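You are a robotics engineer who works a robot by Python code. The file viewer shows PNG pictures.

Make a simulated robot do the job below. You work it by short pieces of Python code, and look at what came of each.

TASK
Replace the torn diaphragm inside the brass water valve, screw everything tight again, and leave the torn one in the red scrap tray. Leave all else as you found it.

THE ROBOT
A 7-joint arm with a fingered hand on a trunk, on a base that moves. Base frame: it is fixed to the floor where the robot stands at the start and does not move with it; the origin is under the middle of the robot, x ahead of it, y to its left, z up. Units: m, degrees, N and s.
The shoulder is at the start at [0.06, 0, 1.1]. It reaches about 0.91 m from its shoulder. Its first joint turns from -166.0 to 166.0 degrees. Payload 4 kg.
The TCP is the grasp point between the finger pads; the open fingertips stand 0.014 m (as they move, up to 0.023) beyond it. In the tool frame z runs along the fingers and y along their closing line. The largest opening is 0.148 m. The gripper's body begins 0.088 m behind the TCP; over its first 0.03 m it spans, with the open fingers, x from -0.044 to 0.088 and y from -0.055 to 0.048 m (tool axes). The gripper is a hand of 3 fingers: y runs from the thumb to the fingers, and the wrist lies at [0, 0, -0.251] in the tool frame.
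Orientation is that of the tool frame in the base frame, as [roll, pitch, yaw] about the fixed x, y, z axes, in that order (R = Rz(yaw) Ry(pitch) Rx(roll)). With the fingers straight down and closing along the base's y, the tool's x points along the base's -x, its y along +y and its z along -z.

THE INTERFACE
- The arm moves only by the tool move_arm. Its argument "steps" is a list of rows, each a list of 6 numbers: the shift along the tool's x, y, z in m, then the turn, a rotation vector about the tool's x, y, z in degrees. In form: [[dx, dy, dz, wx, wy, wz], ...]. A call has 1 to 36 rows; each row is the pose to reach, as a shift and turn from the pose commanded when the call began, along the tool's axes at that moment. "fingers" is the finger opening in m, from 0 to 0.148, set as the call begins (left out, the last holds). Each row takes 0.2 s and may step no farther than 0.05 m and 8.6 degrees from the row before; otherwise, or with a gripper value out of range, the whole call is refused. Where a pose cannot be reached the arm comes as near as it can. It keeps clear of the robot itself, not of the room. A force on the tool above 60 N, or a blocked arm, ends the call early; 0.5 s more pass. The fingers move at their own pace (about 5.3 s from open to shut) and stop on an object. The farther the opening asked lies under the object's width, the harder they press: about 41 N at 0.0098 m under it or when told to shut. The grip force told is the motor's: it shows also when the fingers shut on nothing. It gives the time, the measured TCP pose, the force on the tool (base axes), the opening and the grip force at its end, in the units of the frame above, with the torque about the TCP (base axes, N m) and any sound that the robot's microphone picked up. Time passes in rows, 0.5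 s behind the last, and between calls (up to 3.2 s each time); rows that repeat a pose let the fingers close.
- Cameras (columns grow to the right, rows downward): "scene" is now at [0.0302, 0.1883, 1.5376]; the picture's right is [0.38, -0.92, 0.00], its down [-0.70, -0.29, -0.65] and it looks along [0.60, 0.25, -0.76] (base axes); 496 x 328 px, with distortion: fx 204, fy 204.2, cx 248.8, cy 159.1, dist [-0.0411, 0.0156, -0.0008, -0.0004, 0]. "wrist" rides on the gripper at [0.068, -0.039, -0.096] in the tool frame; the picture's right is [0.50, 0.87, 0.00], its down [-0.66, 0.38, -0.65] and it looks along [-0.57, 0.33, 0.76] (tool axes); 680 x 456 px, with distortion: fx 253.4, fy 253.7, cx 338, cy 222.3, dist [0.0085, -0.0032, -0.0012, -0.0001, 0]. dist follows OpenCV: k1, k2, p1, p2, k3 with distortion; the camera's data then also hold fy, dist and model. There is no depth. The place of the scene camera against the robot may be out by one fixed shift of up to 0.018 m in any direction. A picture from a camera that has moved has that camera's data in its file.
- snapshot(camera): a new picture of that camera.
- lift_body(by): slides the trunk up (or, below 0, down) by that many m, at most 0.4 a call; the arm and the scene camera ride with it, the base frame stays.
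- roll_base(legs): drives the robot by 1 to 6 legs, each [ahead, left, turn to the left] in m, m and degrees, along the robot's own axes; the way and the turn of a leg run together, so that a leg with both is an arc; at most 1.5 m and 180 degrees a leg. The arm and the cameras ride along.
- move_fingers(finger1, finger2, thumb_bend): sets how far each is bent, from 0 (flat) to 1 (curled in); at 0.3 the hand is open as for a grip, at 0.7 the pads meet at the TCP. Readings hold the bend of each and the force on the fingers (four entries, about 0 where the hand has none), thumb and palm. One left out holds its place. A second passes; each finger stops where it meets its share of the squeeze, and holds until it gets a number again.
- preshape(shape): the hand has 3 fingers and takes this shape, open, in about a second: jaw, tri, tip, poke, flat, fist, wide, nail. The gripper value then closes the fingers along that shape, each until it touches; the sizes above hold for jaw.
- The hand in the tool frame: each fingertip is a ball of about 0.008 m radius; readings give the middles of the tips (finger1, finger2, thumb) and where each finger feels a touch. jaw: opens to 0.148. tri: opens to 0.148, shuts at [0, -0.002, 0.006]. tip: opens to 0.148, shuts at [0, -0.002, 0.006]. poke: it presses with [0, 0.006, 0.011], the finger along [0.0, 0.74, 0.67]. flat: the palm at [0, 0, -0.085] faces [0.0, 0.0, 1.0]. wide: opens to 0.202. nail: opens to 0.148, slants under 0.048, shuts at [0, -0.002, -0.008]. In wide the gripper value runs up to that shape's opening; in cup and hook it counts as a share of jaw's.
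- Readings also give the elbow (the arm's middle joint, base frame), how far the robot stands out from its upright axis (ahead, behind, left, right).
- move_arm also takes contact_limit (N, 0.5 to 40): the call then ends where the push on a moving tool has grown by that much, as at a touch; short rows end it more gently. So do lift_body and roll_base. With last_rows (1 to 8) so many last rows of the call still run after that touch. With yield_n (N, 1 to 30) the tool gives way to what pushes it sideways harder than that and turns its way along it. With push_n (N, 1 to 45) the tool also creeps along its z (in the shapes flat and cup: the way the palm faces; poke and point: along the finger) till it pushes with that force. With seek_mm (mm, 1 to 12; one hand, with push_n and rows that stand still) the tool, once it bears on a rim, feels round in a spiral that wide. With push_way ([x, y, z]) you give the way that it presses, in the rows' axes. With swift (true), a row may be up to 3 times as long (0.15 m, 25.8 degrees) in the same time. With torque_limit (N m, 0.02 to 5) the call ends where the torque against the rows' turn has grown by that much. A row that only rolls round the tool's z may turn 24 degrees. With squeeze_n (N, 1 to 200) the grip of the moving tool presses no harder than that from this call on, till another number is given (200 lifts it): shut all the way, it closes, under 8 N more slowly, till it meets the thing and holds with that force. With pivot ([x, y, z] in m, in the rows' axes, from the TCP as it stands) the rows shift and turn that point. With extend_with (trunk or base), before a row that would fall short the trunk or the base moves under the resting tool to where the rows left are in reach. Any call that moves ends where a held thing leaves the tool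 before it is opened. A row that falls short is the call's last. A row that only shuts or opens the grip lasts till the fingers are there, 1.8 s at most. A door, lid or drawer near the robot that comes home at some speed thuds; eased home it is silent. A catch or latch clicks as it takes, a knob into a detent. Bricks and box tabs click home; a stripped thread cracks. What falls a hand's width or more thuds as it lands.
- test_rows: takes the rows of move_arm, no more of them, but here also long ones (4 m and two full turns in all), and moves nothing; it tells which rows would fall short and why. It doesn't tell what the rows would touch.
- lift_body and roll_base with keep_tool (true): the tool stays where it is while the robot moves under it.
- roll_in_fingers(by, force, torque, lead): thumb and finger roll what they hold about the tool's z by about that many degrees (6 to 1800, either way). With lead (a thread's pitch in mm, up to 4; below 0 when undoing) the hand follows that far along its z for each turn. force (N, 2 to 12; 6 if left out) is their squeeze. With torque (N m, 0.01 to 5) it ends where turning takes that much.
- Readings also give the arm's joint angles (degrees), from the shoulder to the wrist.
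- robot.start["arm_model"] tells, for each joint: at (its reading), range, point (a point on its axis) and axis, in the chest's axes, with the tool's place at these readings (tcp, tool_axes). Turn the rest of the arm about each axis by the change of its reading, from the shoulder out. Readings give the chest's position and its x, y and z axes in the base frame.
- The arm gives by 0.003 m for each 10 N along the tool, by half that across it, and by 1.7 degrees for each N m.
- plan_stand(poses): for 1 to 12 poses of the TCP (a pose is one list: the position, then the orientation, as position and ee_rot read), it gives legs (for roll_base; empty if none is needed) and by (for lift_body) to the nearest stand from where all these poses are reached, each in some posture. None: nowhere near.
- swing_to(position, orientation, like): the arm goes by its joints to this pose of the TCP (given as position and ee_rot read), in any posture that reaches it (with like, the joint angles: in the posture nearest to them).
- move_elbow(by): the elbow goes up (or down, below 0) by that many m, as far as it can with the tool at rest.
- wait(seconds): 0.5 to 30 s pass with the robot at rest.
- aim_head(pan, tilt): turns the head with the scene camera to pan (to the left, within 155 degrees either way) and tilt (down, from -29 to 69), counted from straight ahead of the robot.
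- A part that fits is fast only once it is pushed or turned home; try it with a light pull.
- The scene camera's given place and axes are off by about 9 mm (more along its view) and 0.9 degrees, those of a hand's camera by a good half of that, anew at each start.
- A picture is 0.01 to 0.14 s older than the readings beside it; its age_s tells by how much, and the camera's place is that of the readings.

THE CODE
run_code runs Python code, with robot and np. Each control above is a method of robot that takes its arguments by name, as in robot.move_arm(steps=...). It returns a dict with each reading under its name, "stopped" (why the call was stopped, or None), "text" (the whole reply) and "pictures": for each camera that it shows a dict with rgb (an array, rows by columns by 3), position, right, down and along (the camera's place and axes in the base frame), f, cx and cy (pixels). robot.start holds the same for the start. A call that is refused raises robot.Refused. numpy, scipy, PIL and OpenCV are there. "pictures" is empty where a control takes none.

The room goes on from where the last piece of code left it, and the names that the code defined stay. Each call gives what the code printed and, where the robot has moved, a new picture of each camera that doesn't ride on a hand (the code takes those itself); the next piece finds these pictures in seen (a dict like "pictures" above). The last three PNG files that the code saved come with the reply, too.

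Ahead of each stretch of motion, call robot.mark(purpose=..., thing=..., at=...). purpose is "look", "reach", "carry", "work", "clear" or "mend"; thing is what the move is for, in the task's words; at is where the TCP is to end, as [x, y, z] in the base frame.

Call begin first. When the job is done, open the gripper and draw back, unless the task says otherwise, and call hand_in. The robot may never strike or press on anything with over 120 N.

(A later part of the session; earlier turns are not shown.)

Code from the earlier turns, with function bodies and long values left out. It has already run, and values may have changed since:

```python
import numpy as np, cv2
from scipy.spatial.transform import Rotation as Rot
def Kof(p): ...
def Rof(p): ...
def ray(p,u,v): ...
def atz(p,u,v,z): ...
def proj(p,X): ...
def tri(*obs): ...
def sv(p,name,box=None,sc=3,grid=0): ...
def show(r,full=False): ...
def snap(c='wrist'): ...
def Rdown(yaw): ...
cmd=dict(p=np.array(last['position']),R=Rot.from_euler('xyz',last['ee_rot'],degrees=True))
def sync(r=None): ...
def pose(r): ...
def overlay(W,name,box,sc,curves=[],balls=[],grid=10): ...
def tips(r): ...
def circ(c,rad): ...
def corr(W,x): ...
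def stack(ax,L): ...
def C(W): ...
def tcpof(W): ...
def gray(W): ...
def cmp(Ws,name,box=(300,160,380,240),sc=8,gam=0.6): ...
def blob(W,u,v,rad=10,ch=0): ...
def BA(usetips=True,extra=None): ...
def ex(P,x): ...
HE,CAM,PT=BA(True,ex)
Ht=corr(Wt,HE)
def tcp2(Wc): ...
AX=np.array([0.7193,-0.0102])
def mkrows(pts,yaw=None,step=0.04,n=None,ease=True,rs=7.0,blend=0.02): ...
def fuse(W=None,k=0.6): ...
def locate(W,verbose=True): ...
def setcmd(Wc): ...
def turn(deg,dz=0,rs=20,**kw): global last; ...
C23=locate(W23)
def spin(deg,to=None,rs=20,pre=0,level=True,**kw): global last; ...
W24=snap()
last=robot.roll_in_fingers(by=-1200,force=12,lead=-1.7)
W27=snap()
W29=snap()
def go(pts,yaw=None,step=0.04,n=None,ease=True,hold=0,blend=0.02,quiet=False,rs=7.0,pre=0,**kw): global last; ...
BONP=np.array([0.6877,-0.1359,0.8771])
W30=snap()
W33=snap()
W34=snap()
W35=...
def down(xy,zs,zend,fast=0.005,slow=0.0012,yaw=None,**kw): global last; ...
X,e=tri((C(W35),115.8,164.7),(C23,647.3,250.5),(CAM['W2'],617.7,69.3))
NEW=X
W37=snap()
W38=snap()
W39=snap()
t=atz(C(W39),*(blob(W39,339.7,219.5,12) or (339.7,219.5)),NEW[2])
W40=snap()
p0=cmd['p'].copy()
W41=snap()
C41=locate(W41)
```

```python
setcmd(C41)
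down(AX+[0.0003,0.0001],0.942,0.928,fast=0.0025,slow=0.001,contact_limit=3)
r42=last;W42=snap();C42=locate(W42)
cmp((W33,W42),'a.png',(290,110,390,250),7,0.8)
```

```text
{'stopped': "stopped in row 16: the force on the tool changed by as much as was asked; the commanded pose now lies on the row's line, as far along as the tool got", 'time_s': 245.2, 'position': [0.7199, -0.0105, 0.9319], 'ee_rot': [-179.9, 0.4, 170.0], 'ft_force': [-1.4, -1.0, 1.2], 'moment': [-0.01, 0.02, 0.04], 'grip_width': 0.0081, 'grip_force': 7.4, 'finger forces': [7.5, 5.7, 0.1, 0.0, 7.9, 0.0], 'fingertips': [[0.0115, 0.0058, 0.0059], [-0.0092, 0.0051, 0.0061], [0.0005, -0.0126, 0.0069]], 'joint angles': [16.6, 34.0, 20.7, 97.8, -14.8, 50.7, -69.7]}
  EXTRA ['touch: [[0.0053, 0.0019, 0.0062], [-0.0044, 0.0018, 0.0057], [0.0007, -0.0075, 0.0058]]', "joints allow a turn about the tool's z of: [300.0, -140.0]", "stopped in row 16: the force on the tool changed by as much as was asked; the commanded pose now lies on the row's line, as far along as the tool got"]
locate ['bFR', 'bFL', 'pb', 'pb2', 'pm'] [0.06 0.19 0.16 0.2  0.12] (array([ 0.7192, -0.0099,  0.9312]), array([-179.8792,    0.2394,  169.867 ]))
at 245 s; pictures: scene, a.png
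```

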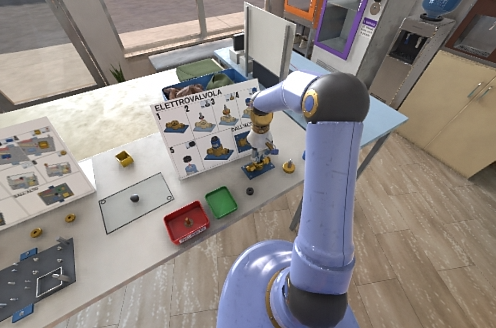

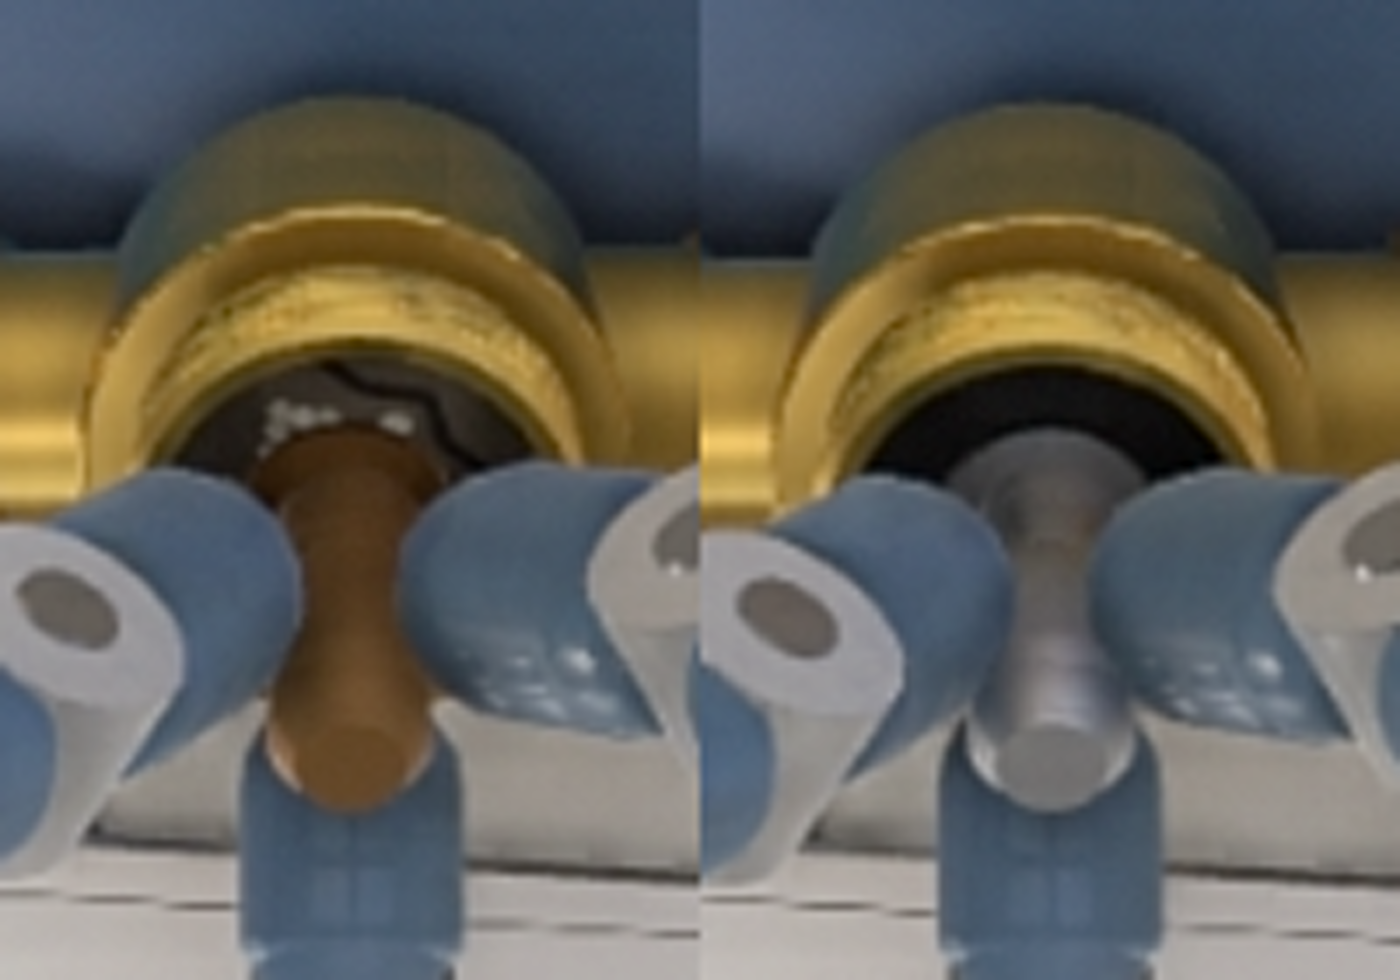

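```python
setcmd(C42)
robot.mark(purpose='clear',thing='new diaphragm',at=[*AX,0.96])
go([*AX,0.960],pre=3,n=2,ease=False,fingers=0.062)
W43=snap();C43=locate(W43);setcmd(C43)
L=[(0.936,0.004),(0.9035,0.009),(0.897,0.0235)]
overlay(C43,'a.png',(280,100,400,240),8,stack(AX,L))
robot.mark(purpose='reach',thing='brass bonnet of the valve',at=BONP.tolist())
go([[*AX,0.972],[*BONP[:2],0.972],[*BONP[:2],0.905]],yaw=210,blend=[0.006,0.022],fingers=0.062)
W44=snap();C44=locate(W44);C30=locate(W30)
cmp((W30,W44),'b.png',(290,120,390,260),7,0.9)
```

```text
{'stopped': None, 'time_s': 247.8, 'position': [0.7201, -0.0099, 0.9599], 'ee_rot': [-179.9, 0.4, 170.0], 'ft_force': [-0.6, -0.2, 0.7], 'moment': [-0.03, -0.02, -0.02], 'grip_width': 0.061, 'grip_force': 0.0, 'finger forces': [0.0, 0.0, 0.0, 0.0, 0.1, 0.1], 'fingertips': [[0.0337, 0.0203, 0.006], [-0.0343, 0.0183, 0.0055], [0.0, -0.0388, 0.0061]], 'joint angles': [17.3, 31.2, 21.5, 96.4, -13.5, 54.6, -70.7]}
  EXTRA ["joints allow a turn about the tool's z of: [300.0, -140.0]"]
locate ['bFR', 'bFL', 'pb', 'pb2', 'pb3', 'pb4', 'pm'] [0.1  0.32 0.04 0.19 0.08 0.13 0.29] (array([ 0.7189, -0.0102,  0.9612]), array([-179.9783,    0.256 ,  169.8902]))
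{'stopped': None, 'time_s': 250.0, 'position': [0.6876, -0.1371, 0.901], 'ee_rot': [-179.8, 0.0, -149.9], 'ft_force': [-0.4, -0.9, 0.5], 'moment': [0.02, -0.02, 0.01], 'grip_width': 0.0609, 'grip_force': 0.0, 'finger forces': [0.0, 0.0, 0.0, 0.0, 0.0, 0.1], 'fingertips': [[0.0337, 0.0203, 0.006], [-0.0343, 0.0183, 0.0055], [0.0, -0.0388, 0.0061]], 'joint angles': [36.6, 36.4, 26.2, 101.7, -21.3, 46.7, -120.1]}
  EXTRA ["joints allow a turn about the tool's z of: [360.0, -80.0]"]
locate ['pb3', 'pm'] [0.13 0.05] (array([ 0.6868, -0.1354,  0.903 ]), array([-179.7008,   -0.0452, -150.0601]))
locate ['bFR', 'pb3', 'pm'] [0.34 0.23 0.23] (array([ 0.6897, -0.1348,  0.9041]), array([ 179.9637,   -0.1783, -150.0307]))
at 250 s; pictures: scene, a.png, b.png
```

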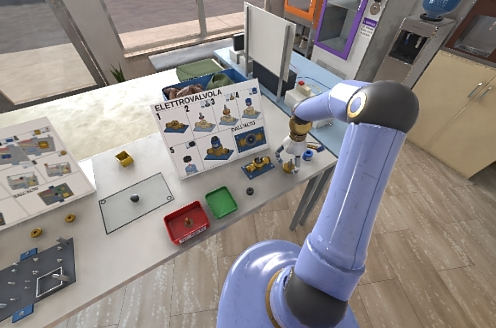

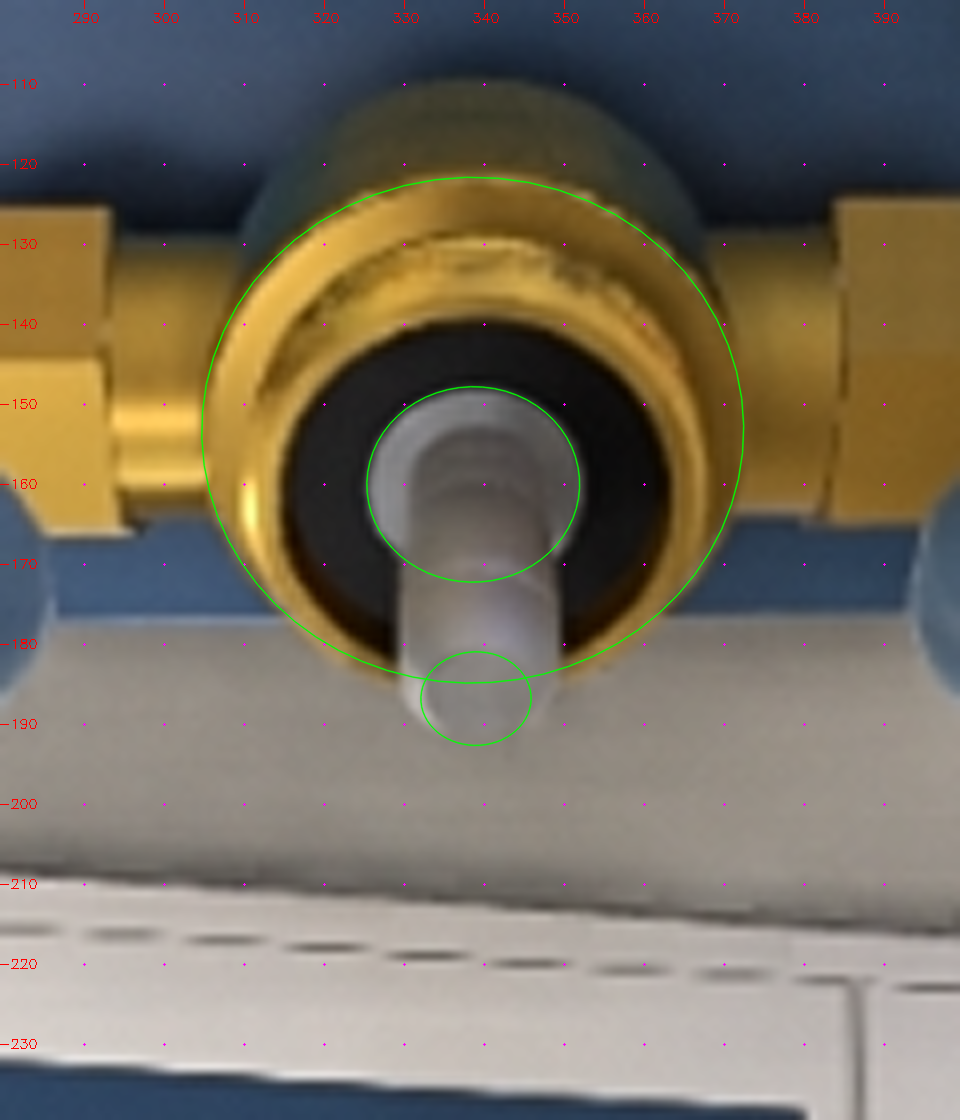

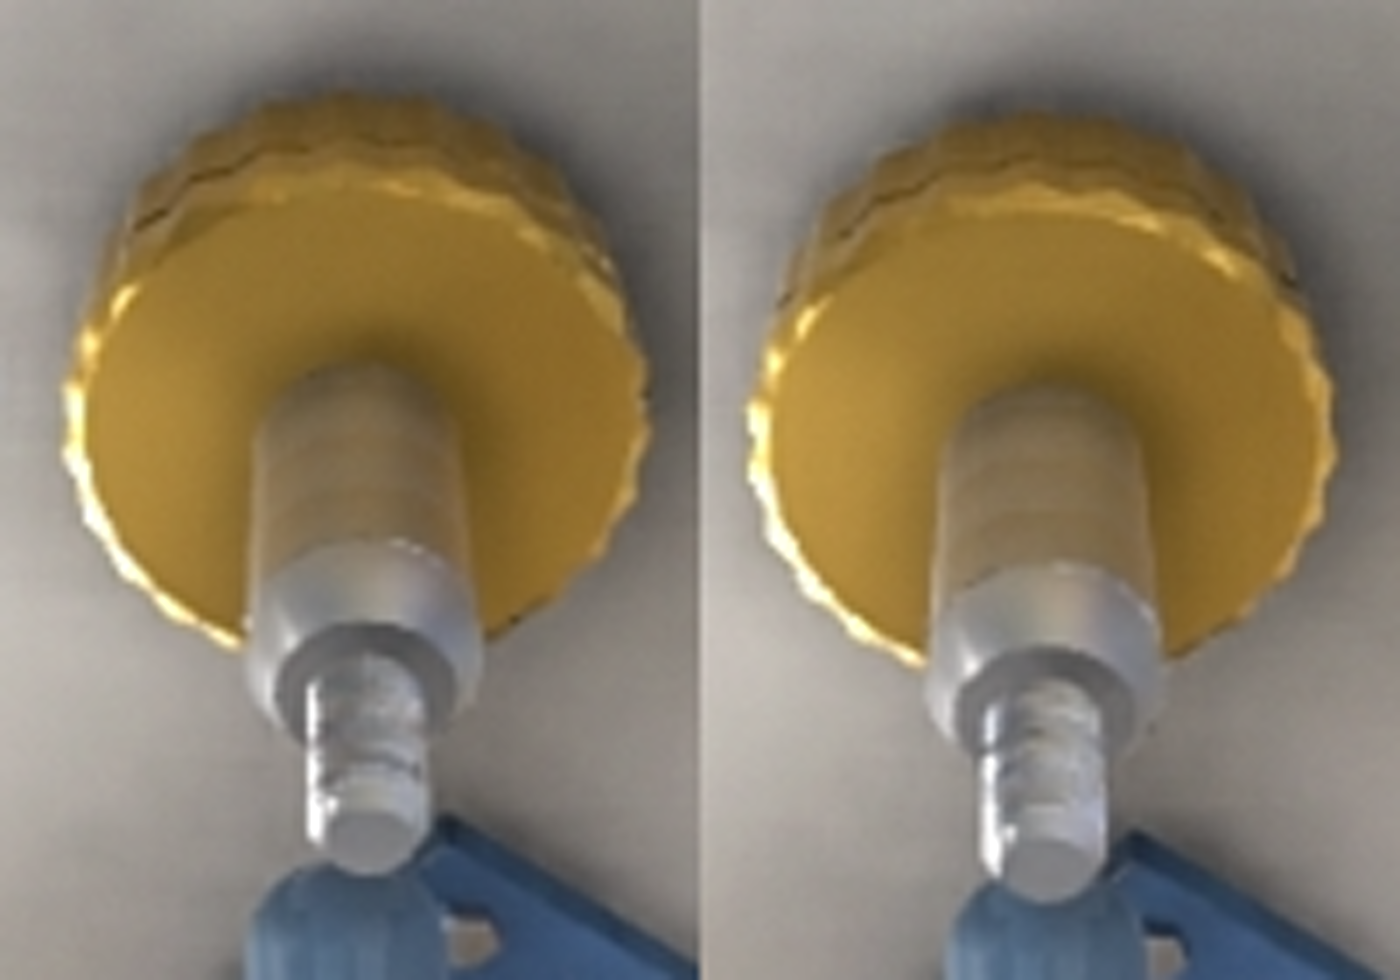

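```python
b1=atz(C44,339.2,244,0.9227);b2=atz(C30,342.5,240.3,0.9227);print(b1,b2)
setcmd(C44)
go([b1[0],b1[1],0.8780],yaw=210,step=0.016)
W45=snap();C45=locate(W45)
go(cmd['p'],n=1,hold=3,fingers=0.0,squeeze_n=15)
r46=last;W46=snap();C46=locate(W46)
cmp((W29,W45,W46),'b.png',(280,140,400,310),4,0.9)
```

```text
[ 0.688  -0.1341  0.9227] [ 0.689  -0.1339  0.9227]
{'stopped': None, 'time_s': 251.0, 'position': [0.6885, -0.1349, 0.8792], 'ee_rot': [179.4, -0.1, -150.0], 'ft_force': [0.0, -0.6, -0.9], 'moment': [-0.03, -0.04, 0.01], 'grip_width': 0.0609, 'grip_force': 0.0, 'finger forces': [0.0, 0.0, 0.0, 0.1, 0.0, 0.0], 'fingertips': [[0.0337, 0.0203, 0.006], [-0.0343, 0.0183, 0.0055], [0.0, -0.0388, 0.0061]], 'joint angles': [35.8, 39.3, 25.3, 101.6, -22.2, 44.6, -119.4]}
  EXTRA ["joints allow a turn about the tool's z of: [350.0, -80.0]"]
locate ['pb3'] [0.11] (array([ 0.6874, -0.1344,  0.8798]), array([ 179.5586,   -0.1023, -150.0179]))
{'stopped': None, 'time_s': 252.8, 'position': [0.6886, -0.1349, 0.879], 'ee_rot': [179.5, -0.1, -150.0], 'ft_force': [-0.2, -0.6, -0.9], 'moment': [-0.01, 0.02, -0.02], 'grip_width': 0.0428, 'grip_force': 15.3, 'finger forces': [13.8, 12.6, 0.0, 0.0, 14.6, 0.0], 'fingertips': [[0.0262, 0.0155, 0.0059], [-0.0263, 0.015, 0.006], [0.0002, -0.0279, 0.006]], 'joint angles': [35.8, 39.3, 25.3, 101.6, -22.3, 44.5, -119.3]}
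  EXTRA ['mean force: [-0.18, -0.09, 0.17]', 'touch: [[0.0209, 0.0135, 0.0062], [-0.0215, 0.0117, 0.0056], [-0.0001, -0.0229, 0.0054]]', "joints allow a turn about the tool's z of: [350.0, -80.0]"]
locate ['pb3'] [0.11] (array([ 0.6879, -0.1346,  0.8798]), array([ 179.6121,   -0.0883, -150.0371]))
at 253 s; pictures: scene, b.png
```

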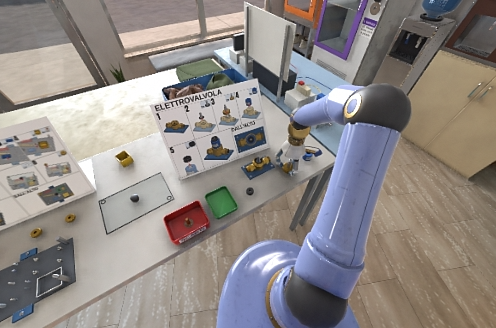

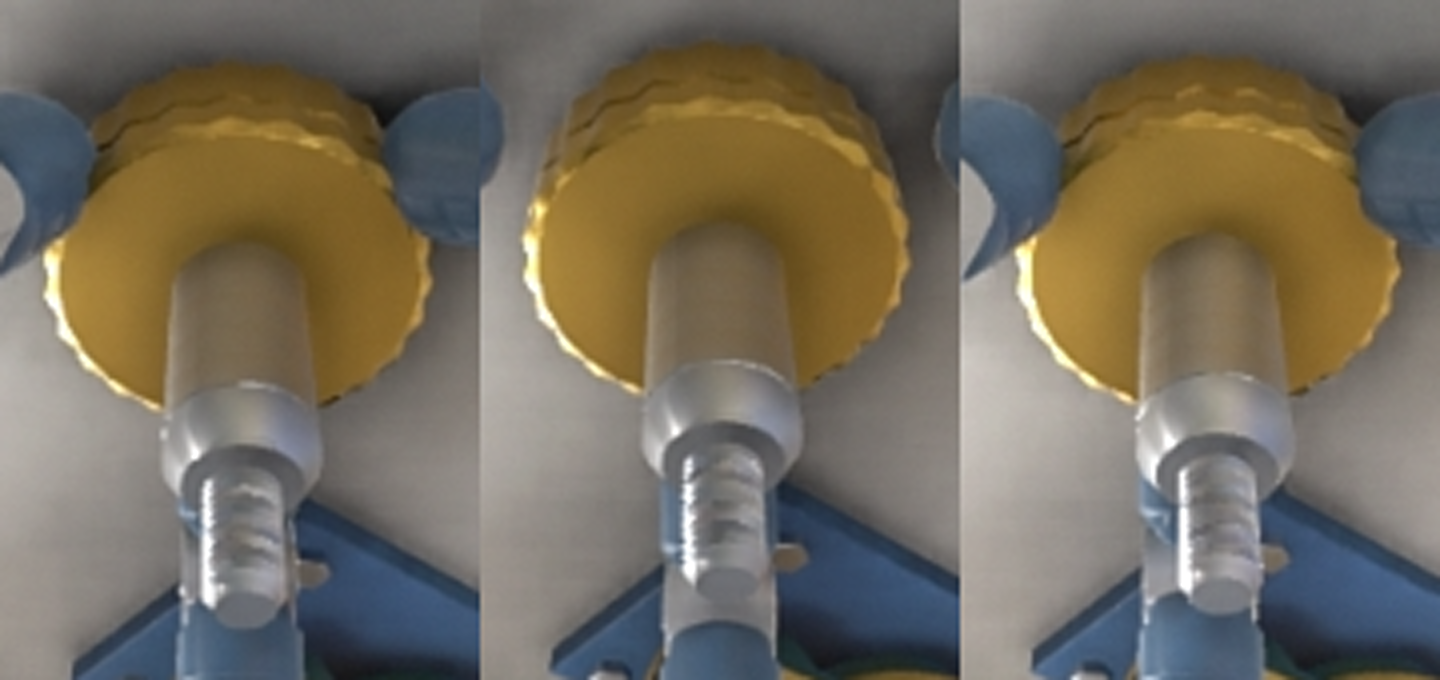

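```python
robot.mark(purpose='carry',thing='brass bonnet of the valve',at=[*AX,0.922])
fuse(W46,0.7);p0=cmd['p'].copy()
go([[p0[0],p0[1],0.978],[*AX,0.978],[*AX,0.963]],yaw=265,blend=[0.04,0.008],rs=8)
r47=last;W47=snap();C47=locate(W47)
cmp((W24,W27,W47),'b.png',(280,100,400,310),4,0.9)
sv(W47,'a.png',(285,145,395,305),8,10)
```

```text
cmd [ 0.6882 -0.1348  0.8787] [ 179.6919   -0.0705 -150.0183]
{'stopped': None, 'time_s': 255.3, 'position': [0.7206, -0.0094, 0.9625], 'ee_rot': [-179.8, 0.0, -95.3], 'ft_force': [0.4, 0.6, -0.8], 'moment': [0.0, 0.02, -0.01], 'grip_width': 0.0429, 'grip_force': 14.5, 'finger forces': [14.6, 13.6, 0.0, 0.0, 15.1, 0.1], 'fingertips': [[0.0264, 0.0144, 0.0063], [-0.0251, 0.0144, 0.0053], [0.0002, -0.0279, 0.006]], 'joint angles': [31.4, 36.3, 42.2, 95.9, -27.8, 58.5, -154.8]}
  EXTRA ['touch: [[0.0221, 0.013, 0.0047], [-0.0205, 0.0112, 0.0053], [0.0001, -0.0229, 0.0062]]', "joints allow a turn about the tool's z of: [360.0, -40.0]"]
locate ['bFR', 'bBR', 'pb', 'pb2', 'pm'] [0.15 0.14 0.16 0.32 0.41] (array([ 0.721 , -0.0096,  0.9623]), array([-179.6851,   -0.0992,  -95.2826]))
at 255 s; pictures: scene, b.png, a.png
```

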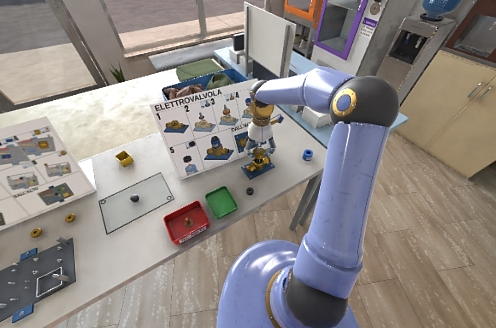

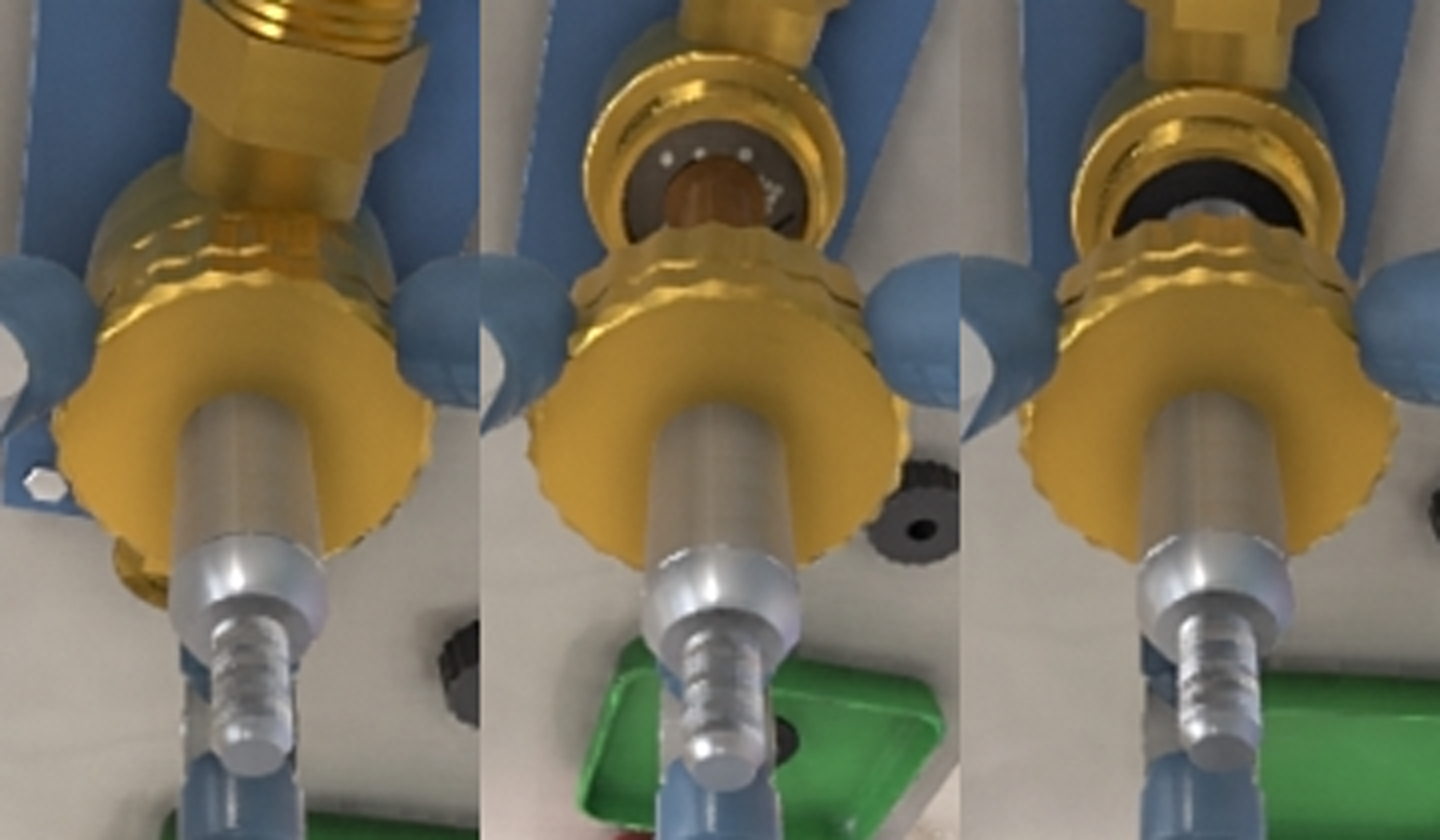

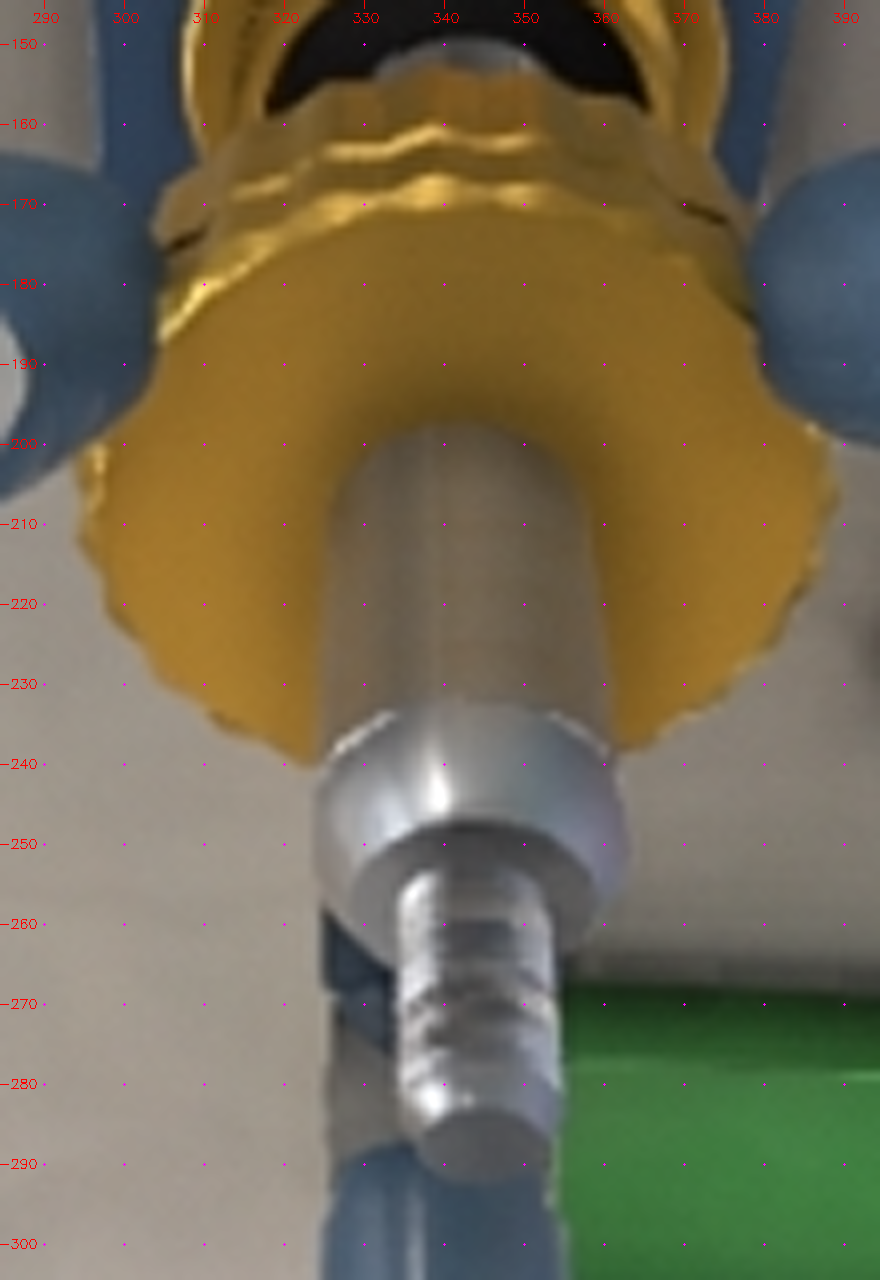

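```python
def intool(u,v,z):
    o,d=ray(Ht,u,v);return o+d*(z-o[2])/d[2]
print(intool(344.7,287.5,-0.0433),intool(341.5,209,0.0042))
OFF=np.array([0.0002,0.0010,0])
setcmd(C47)
tg=AX-Rdown(265).apply(OFF)[:2];print(tg)
down(tg,0.958,0.944,fast=0.0022,slow=0.002,yaw=264.8,contact_limit=3)
W48=snap();C48=locate(W48)
if not last['stopped']:
    setcmd(C48)
    down(tg,0.932,0.918,fast=0.003,slow=0.0012,contact_limit=3)
W49=snap();C49=locate(W49)
cmp((W47,W48,W49),'b.png',(280,100,400,310),4,0.9)
```

```text
[-0.0001  0.0017 -0.0433] [0.0003 0.001  0.0042]
[ 0.7203 -0.0101]
{'stopped': None, 'time_s': 257.7, 'position': [0.7206, -0.0102, 0.9452], 'ee_rot': [179.6, 0.1, -94.8], 'ft_force': [0.0, -0.2, -1.5], 'moment': [0.01, -0.01, -0.02], 'grip_width': 0.0429, 'grip_force': 15.4, 'finger forces': [14.6, 13.6, 0.0, 0.0, 15.2, 0.1], 'fingertips': [[0.0264, 0.0144, 0.0063], [-0.0251, 0.0144, 0.0053], [0.0002, -0.0279, 0.006]], 'joint angles': [30.9, 38.1, 41.3, 96.4, -29.0, 56.9, -154.6]}
  EXTRA ['touch: [[0.0226, 0.0129, 0.0053], [-0.0212, 0.0121, 0.0045], [-0.0004, -0.0232, 0.0056]]', "joints allow a turn about the tool's z of: [360.0, -40.0]"]
locate ['bFR', 'bBR', 'pm'] [0.01 0.11 0.03] (array([ 0.7211, -0.0104,  0.9437]), array([179.7216,  -0.115 , -94.7752]))
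{'stopped': "stopped in row 15: the force on the tool changed by as much as was asked; the commanded pose now lies on the row's line, as far along as the tool got", 'time_s': 261.2, 'position': [0.7201, -0.0095, 0.922], 'ee_rot': [179.7, 0.0, -94.8], 'ft_force': [1.9, -0.8, -1.3], 'moment': [-0.05, -0.02, 0.0], 'grip_width': 0.0429, 'grip_force': 15.2, 'finger forces': [13.8, 12.3, 0.0, 0.0, 15.9, 0.1], 'fingertips': [[0.0264, 0.0144, 0.0063], [-0.0253, 0.0145, 0.005], [-0.001, -0.029, 0.006]], 'joint angles': [29.9, 39.9, 40.0, 97.9, -30.7, 53.9, -153.1]}
  EXTRA ['touch: [[0.0225, 0.0122, 0.0062], [-0.0207, 0.0121, 0.0046], [0.0003, -0.0235, 0.0065]]', "joints allow a turn about the tool's z of: [360.0, -40.0]", "stopped in row 15: the force on the tool changed by as much as was asked; the commanded pose now lies on the row's line, as far along as the tool got"]
locate ['bFR', 'bBR', 'pb2', 'pm'] [0.11 0.24 0.12 0.28] (array([ 0.72  , -0.0099,  0.9216]), array([179.8894,  -0.1229, -94.7454]))
at 261 s; pictures: scene, b.png
```

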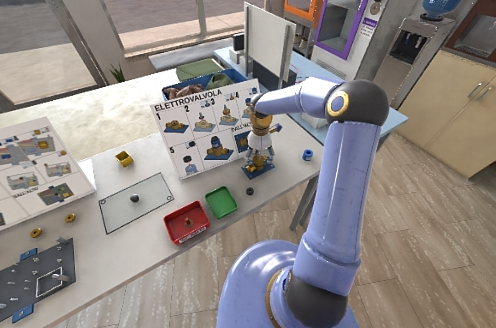

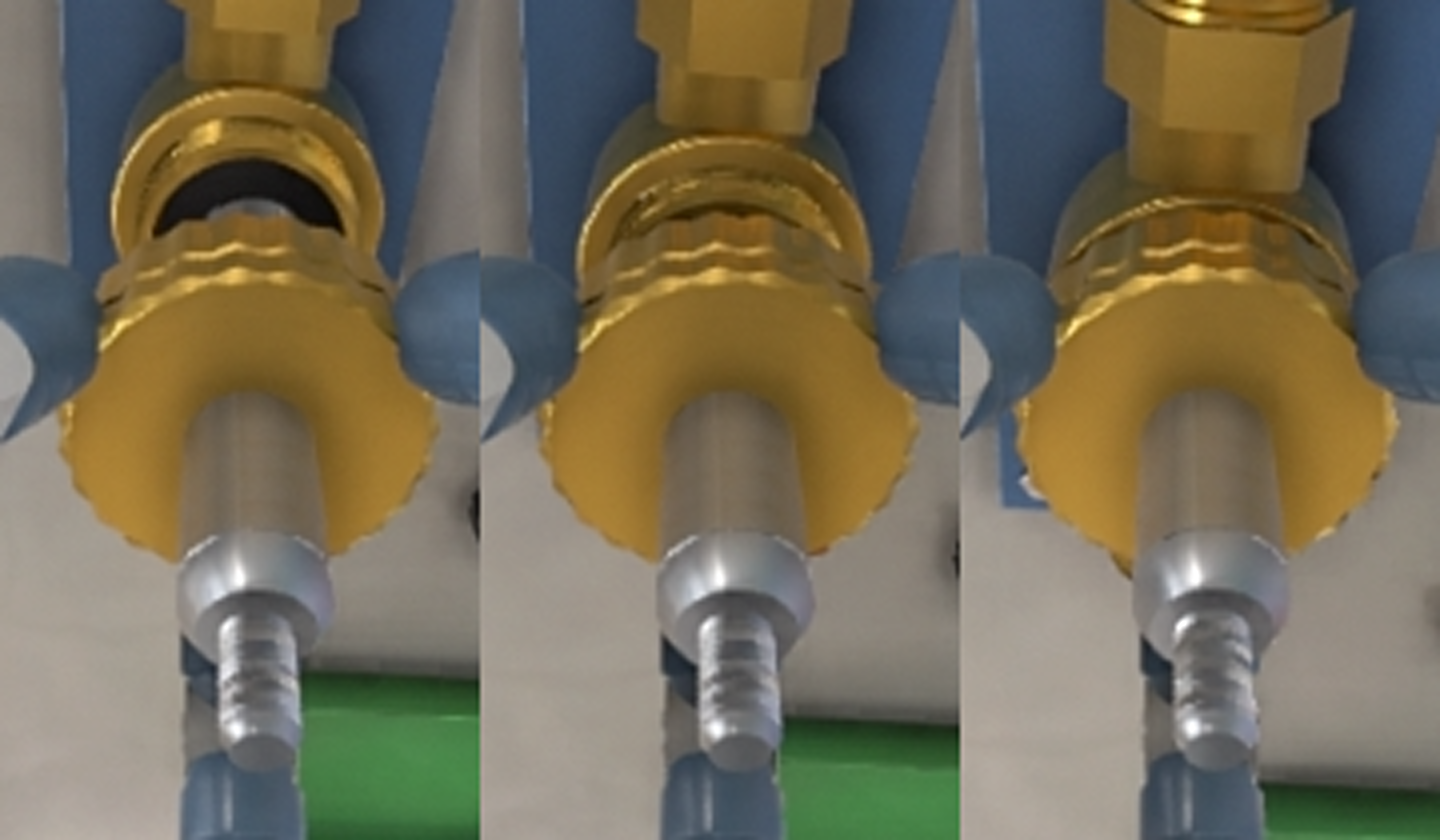

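```python
robot.mark(purpose='work',thing='brass bonnet of the valve',at=[*AX,0.9165])
def studz(Wc,u,v):
    o,d=ray(Wc,u,v);t=((AX-o[:2])@d[:2])/(d[:2]@d[:2]);return o+t*d
setcmd(C49)
spin(300,[*AX,0.9216-0.0017],rs=16,torque_limit=0.35)
W50=snap();C50=locate(W50)
L=[(0.9605,0.003),(0.965,0.003),(0.897,0.0235)]
overlay(C49,'a.png',(280,130,400,310),5,stack(AX,L));overlay(C50,'b.png',(280,130,400,310),5,stack(AX,L))
```

```text
{'stopped': None, 'time_s': 266.0, 'position': [0.7195, -0.0102, 0.9192], 'ee_rot': [-179.9, 0.2, -35.0], 'ft_force': [-0.1, 2.2, -0.4], 'moment': [-0.05, -0.06, 0.04], 'grip_width': 0.0429, 'grip_force': 14.9, 'finger forces': [14.0, 13.0, 0.0, 0.1, 15.5, 0.0], 'fingertips': [[0.0264, 0.0144, 0.0063], [-0.0247, 0.0145, 0.0045], [-0.001, -0.029, 0.006]], 'joint angles': [-20.7, 37.0, -29.9, 98.1, 22.9, 51.2, 106.1]}
  EXTRA ['touch: [[0.0217, 0.0125, 0.0061], [-0.02, 0.0116, 0.0052], [0.0001, -0.0244, 0.0062]]', "joints allow a turn about the tool's z of: [90.0, -340.0]"]
locate ['bBL', 'bBR', 'pb'] [0.12 0.23 0.12] (array([ 0.7196, -0.0094,  0.92  ]), array([-179.8008,    0.1489,  -34.9571]))
at 266 s; pictures: scene, a.png, b.png
```

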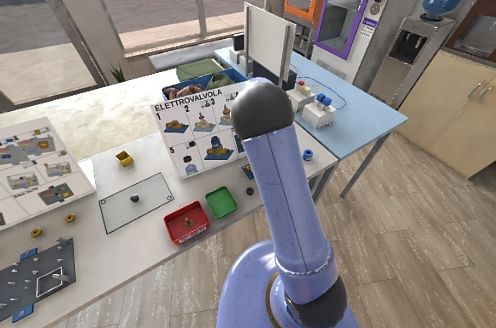

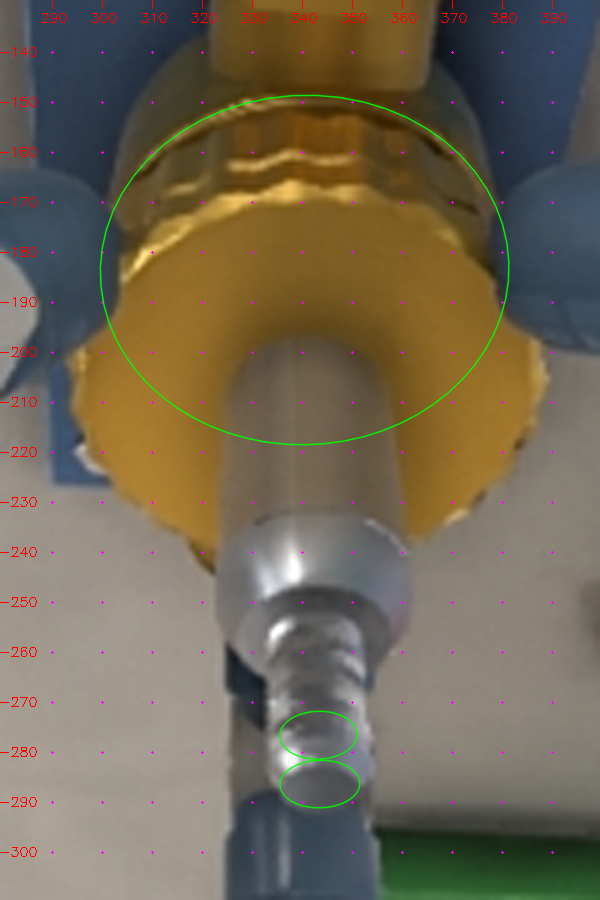

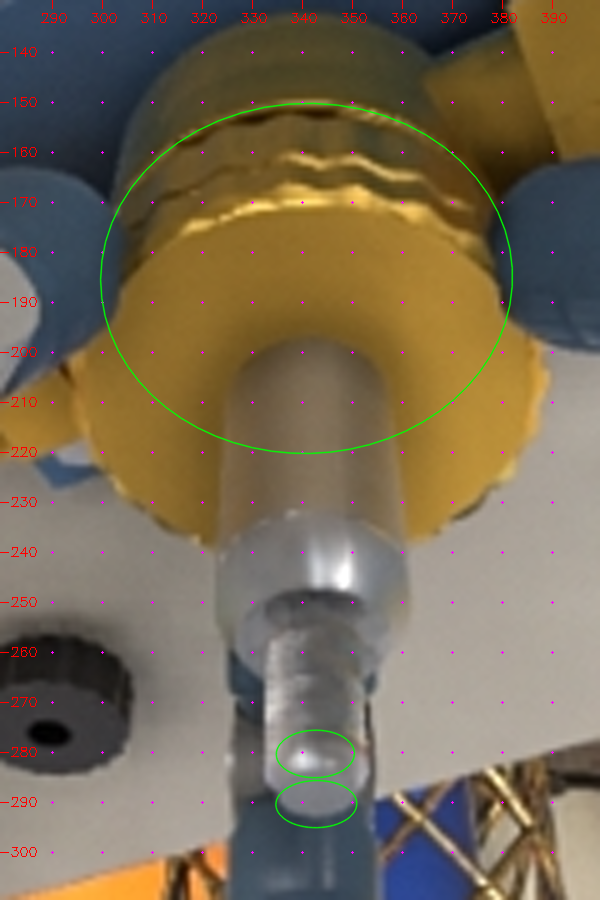

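```python
def regrip(deg,z,op,sq):
    spin(-deg,[*AX,z],pre=2,fingers=op,rs=23)
    W=snap();Cc=locate(W);setcmd(Cc)
    go([*AX,z],n=1,hold=2,fingers=0.0,squeeze_n=sq)
setcmd(C50)
regrip(300,0.9195,0.057,15)
spin(300,[*AX,0.9182],rs=20,torque_limit=0.35)
W51=snap();C51=locate(W51)
overlay(C51,'a.png',(280,130,400,310),5,stack(AX,L))
if not last['stopped']:
    setcmd(C51)
    regrip(300,0.918,0.057,25)
    W52=snap();C52=locate(W52)
    overlay(C52,'b.png',(280,130,400,310),5,stack(AX,L))
```

```text
{'stopped': None, 'time_s': 270.7, 'position': [0.7176, -0.0113, 0.9193], 'ee_rot': [179.7, 0.1, -94.4], 'ft_force': [0.4, 1.0, -0.5], 'moment': [0.03, -0.03, 0.0], 'grip_width': 0.0578, 'grip_force': 0.1, 'finger forces': [0.0, 0.0, 0.0, 0.1, 0.0, 0.1], 'fingertips': [[0.0321, 0.018, 0.006], [-0.0304, 0.0186, 0.0055], [0.0004, -0.0357, 0.006]], 'joint angles': [30.4, 40.2, 40.4, 98.1, -31.1, 53.7, -153.0]}
  EXTRA ["joints allow a turn about the tool's z of: [360.0, -40.0]"]
locate ['bFR', 'bBR', 'pm'] [0.25 0.3  0.  ] (array([ 0.7186, -0.0107,  0.9196]), array([179.7475,   0.0681, -94.5313]))
{'stopped': None, 'time_s': 272.2, 'position': [0.7195, -0.0116, 0.9183], 'ee_rot': [179.7, 0.1, -95.0], 'ft_force': [1.5, -0.4, -0.9], 'moment': [-0.01, -0.01, -0.03], 'grip_width': 0.0443, 'grip_force': 15.7, 'finger forces': [12.9, 13.0, 0.0, 0.0, 13.8, 0.0], 'fingertips': [[0.0253, 0.0151, 0.0059], [-0.0248, 0.0151, 0.0069], [0.0004, -0.0294, 0.007]], 'joint angles': [30.3, 40.3, 40.3, 98.1, -31.1, 53.6, -152.7]}
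  EXTRA ['mean force: [0.33, -0.13, -0.16]', 'touch: [[0.0218, 0.0121, 0.0059], [-0.0204, 0.0129, 0.006], [0.0004, -0.0253, 0.0067]]', "joints allow a turn about the tool's z of: [360.0, -40.0]"]
{'stopped': None, 'time_s': 276.2, 'position': [0.7188, -0.0112, 0.9167], 'ee_rot': [179.9, 0.1, -35.2], 'ft_force': [1.9, -0.4, -0.6], 'moment': [-0.02, -0.04, 0.04], 'grip_width': 0.044, 'grip_force': 15.1, 'finger forces': [14.3, 12.5, 0.0, 0.0, 15.5, 0.0], 'fingertips': [[0.0245, 0.0152, 0.0046], [-0.0248, 0.0151, 0.0069], [0.0004, -0.0294, 0.007]], 'joint angles': [-20.8, 37.2, -30.0, 98.3, 22.9, 50.8, 106.2]}
  EXTRA ['touch: [[0.0214, 0.0124, 0.0051], [-0.0202, 0.0121, 0.0062], [-0.0002, -0.0242, 0.0061]]', "joints allow a turn about the tool's z of: [90.0, -340.0]"]
locate ['bBL', 'bBR', 'pb'] [0.19 0.18 0.07] (array([ 0.7193, -0.0104,  0.9172]), array([179.9881,   0.0561, -35.1561]))
{'stopped': None, 'time_s': 280.9, 'position': [0.7203, -0.0094, 0.918], 'ee_rot': [179.9, 0.1, -94.7], 'ft_force': [-0.2, -0.2, 0.0], 'moment': [0.01, -0.02, 0.04], 'grip_width': 0.056, 'grip_force': 0.0, 'finger forces': [0.0, 0.0, 0.0, 0.1, 0.1, 0.0], 'fingertips': [[0.0325, 0.0184, 0.0064], [-0.0316, 0.0176, 0.0061], [0.0004, -0.0357, 0.0061]], 'joint angles': [30.4, 40.4, 40.5, 98.0, -31.4, 53.6, -152.7]}
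  EXTRA ["joints allow a turn about the tool's z of: [360.0, -40.0]"]
locate ['bFR', 'bBR'] [0.04 0.06] (array([ 0.7198, -0.0102,  0.9186]), array([179.9215,   0.0412, -94.7677]))
{'stopped': None, 'time_s': 282.4, 'position': [0.7177, -0.0113, 0.9176], 'ee_rot': [179.8, 0.0, -94.8], 'ft_force': [2.7, -0.8, 0.3], 'moment': [0.0, -0.04, 0.0], 'grip_width': 0.043, 'grip_force': 25.0, 'finger forces': [22.3, 22.4, 0.0, 0.1, 25.1, 0.1], 'fingertips': [[0.0241, 0.0141, 0.0046], [-0.025, 0.014, 0.0049], [0.0, -0.03, 0.0049]], 'joint angles': [30.4, 40.4, 40.3, 98.2, -31.4, 53.5, -152.6]}
  EXTRA ['mean force: [1.39, -0.21, -0.09]', 'touch: [[0.0198, 0.012, 0.0052], [-0.0217, 0.0123, 0.0051], [-0.0003, -0.0253, 0.0067]]', "joints allow a turn about the tool's z of: [360.0, -40.0]"]
locate ['bFR', 'bBR', 'pm'] [0.12 0.17 0.33] (array([ 0.7192, -0.011 ,  0.9178]), array([179.8275,  -0.0327, -94.9085]))
at 282 s; pictures: scene, a.png, b.png
```

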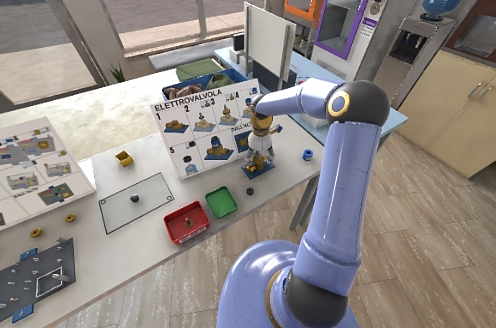

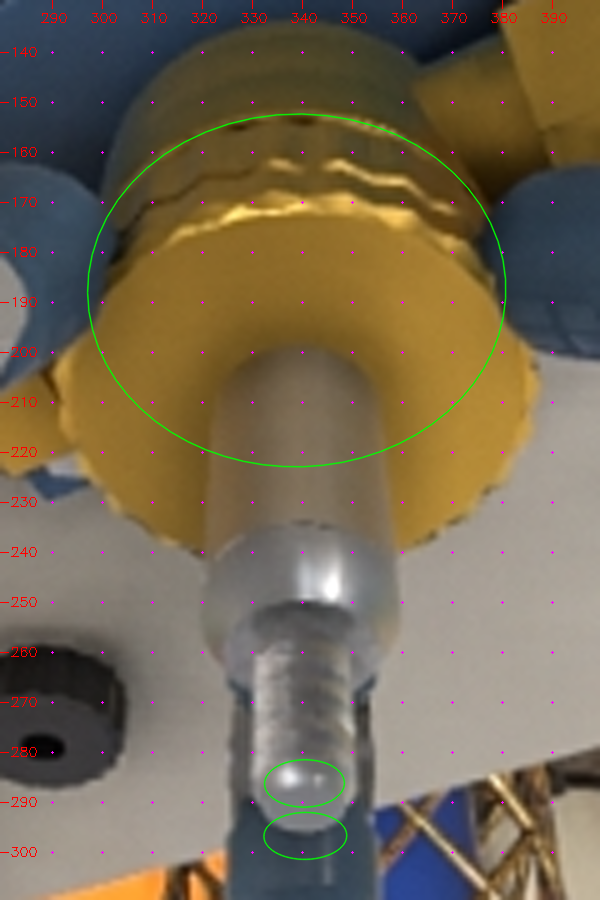

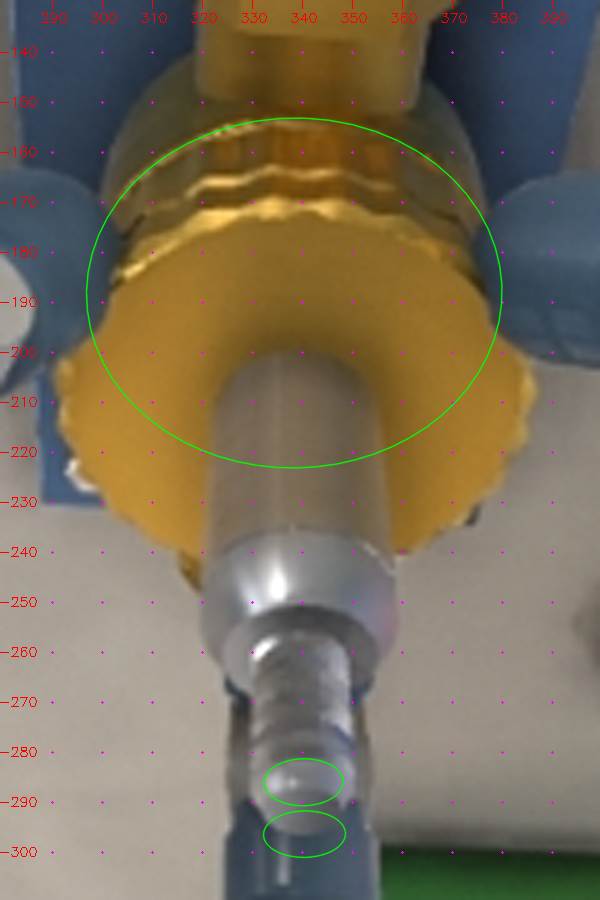

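```python
setcmd(C52)
spin(300,[*AX,0.9168],rs=18,torque_limit=0.3)
W53=snap();C53=locate(W53)
overlay(C53,'a.png',(280,130,400,310),5,stack(AX,L))
if not last['stopped']:
    setcmd(C53)
    regrip(270,0.9168,0.057,25)
    W54=snap();C54=locate(W54)
    overlay(C54,'b.png',(280,130,400,310),5,stack(AX,L))
```

```text
{'stopped': None, 'time_s': 286.8, 'position': [0.7193, -0.0104, 0.9156], 'ee_rot': [179.8, 0.4, -35.2], 'ft_force': [1.1, -3.9, -0.9], 'moment': [-0.05, -0.01, 0.06], 'grip_width': 0.0437, 'grip_force': 24.8, 'finger forces': [25.0, 22.0, 0.0, 0.0, 23.3, 0.0], 'fingertips': [[0.0255, 0.0148, 0.0065], [-0.025, 0.0152, 0.0057], [0.0004, -0.0288, 0.0054]], 'joint angles': [-20.5, 37.5, -29.8, 97.9, 23.1, 51.1, 106.2]}
  EXTRA ['touch: [[0.0207, 0.0119, 0.0058], [-0.0211, 0.0127, 0.0053], [-0.0005, -0.0245, 0.0048]]', "joints allow a turn about the tool's z of: [90.0, -340.0]"]
locate ['bBL', 'bBR'] [0.11 0.16] (array([ 0.72  , -0.0101,  0.9163]), array([179.9063,   0.3408, -35.215 ]))
{'stopped': None, 'time_s': 291.7, 'position': [0.7186, -0.0096, 0.9172], 'ee_rot': [179.7, -0.1, -124.9], 'ft_force': [0.2, -0.1, -0.3], 'moment': [0.01, -0.01, -0.03], 'grip_width': 0.058, 'grip_force': 0.1, 'finger forces': [0.0, 0.0, 0.0, 0.0, 0.1, 0.0], 'fingertips': [[0.0311, 0.018, 0.0064], [-0.0322, 0.02, 0.0061], [-0.0003, -0.0355, 0.0058]], 'joint angles': [25.8, 38.3, 33.8, 98.3, -25.9, 51.8, -126.5]}
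  EXTRA ["joints allow a turn about the tool's z of: [360.0, -70.0]"]
locate ['bFR', 'bFL', 'bBR', 'pb'] [0.09 0.49 0.14 0.01] (array([ 0.7178, -0.009 ,  0.918 ]), array([ 179.7988,   -0.1941, -124.793 ]))
{'stopped': None, 'time_s': 292.8, 'position': [0.7194, -0.0101, 0.9149], 'ee_rot': [179.6, -0.1, -124.9], 'ft_force': [0.2, 0.6, 0.1], 'moment': [-0.01, -0.01, 0.01], 'grip_width': 0.0444, 'grip_force': 24.7, 'finger forces': [16.5, 15.6, 0.1, 0.0, 15.7, 0.1], 'fingertips': [[0.0255, 0.0138, 0.0056], [-0.0248, 0.0155, 0.0051], [0.0007, -0.0293, 0.0047]], 'joint angles': [25.8, 38.6, 33.6, 97.9, -26.0, 51.8, -126.6]}
  EXTRA ['mean force: [-0.6, -0.2, 0.53]', 'touch: [[0.021, 0.0125, 0.0062], [-0.0208, 0.0115, 0.005], [0.0005, -0.0249, 0.0052]]', "joints allow a turn about the tool's z of: [360.0, -70.0]"]
locate ['bFR', 'bFL', 'bBR', 'pb'] [0.22 0.27 0.13 0.02] (array([ 0.7193, -0.0108,  0.9159]), array([ 179.7634,   -0.1557, -124.9066]))
at 293 s; pictures: scene, a.png, b.png
```

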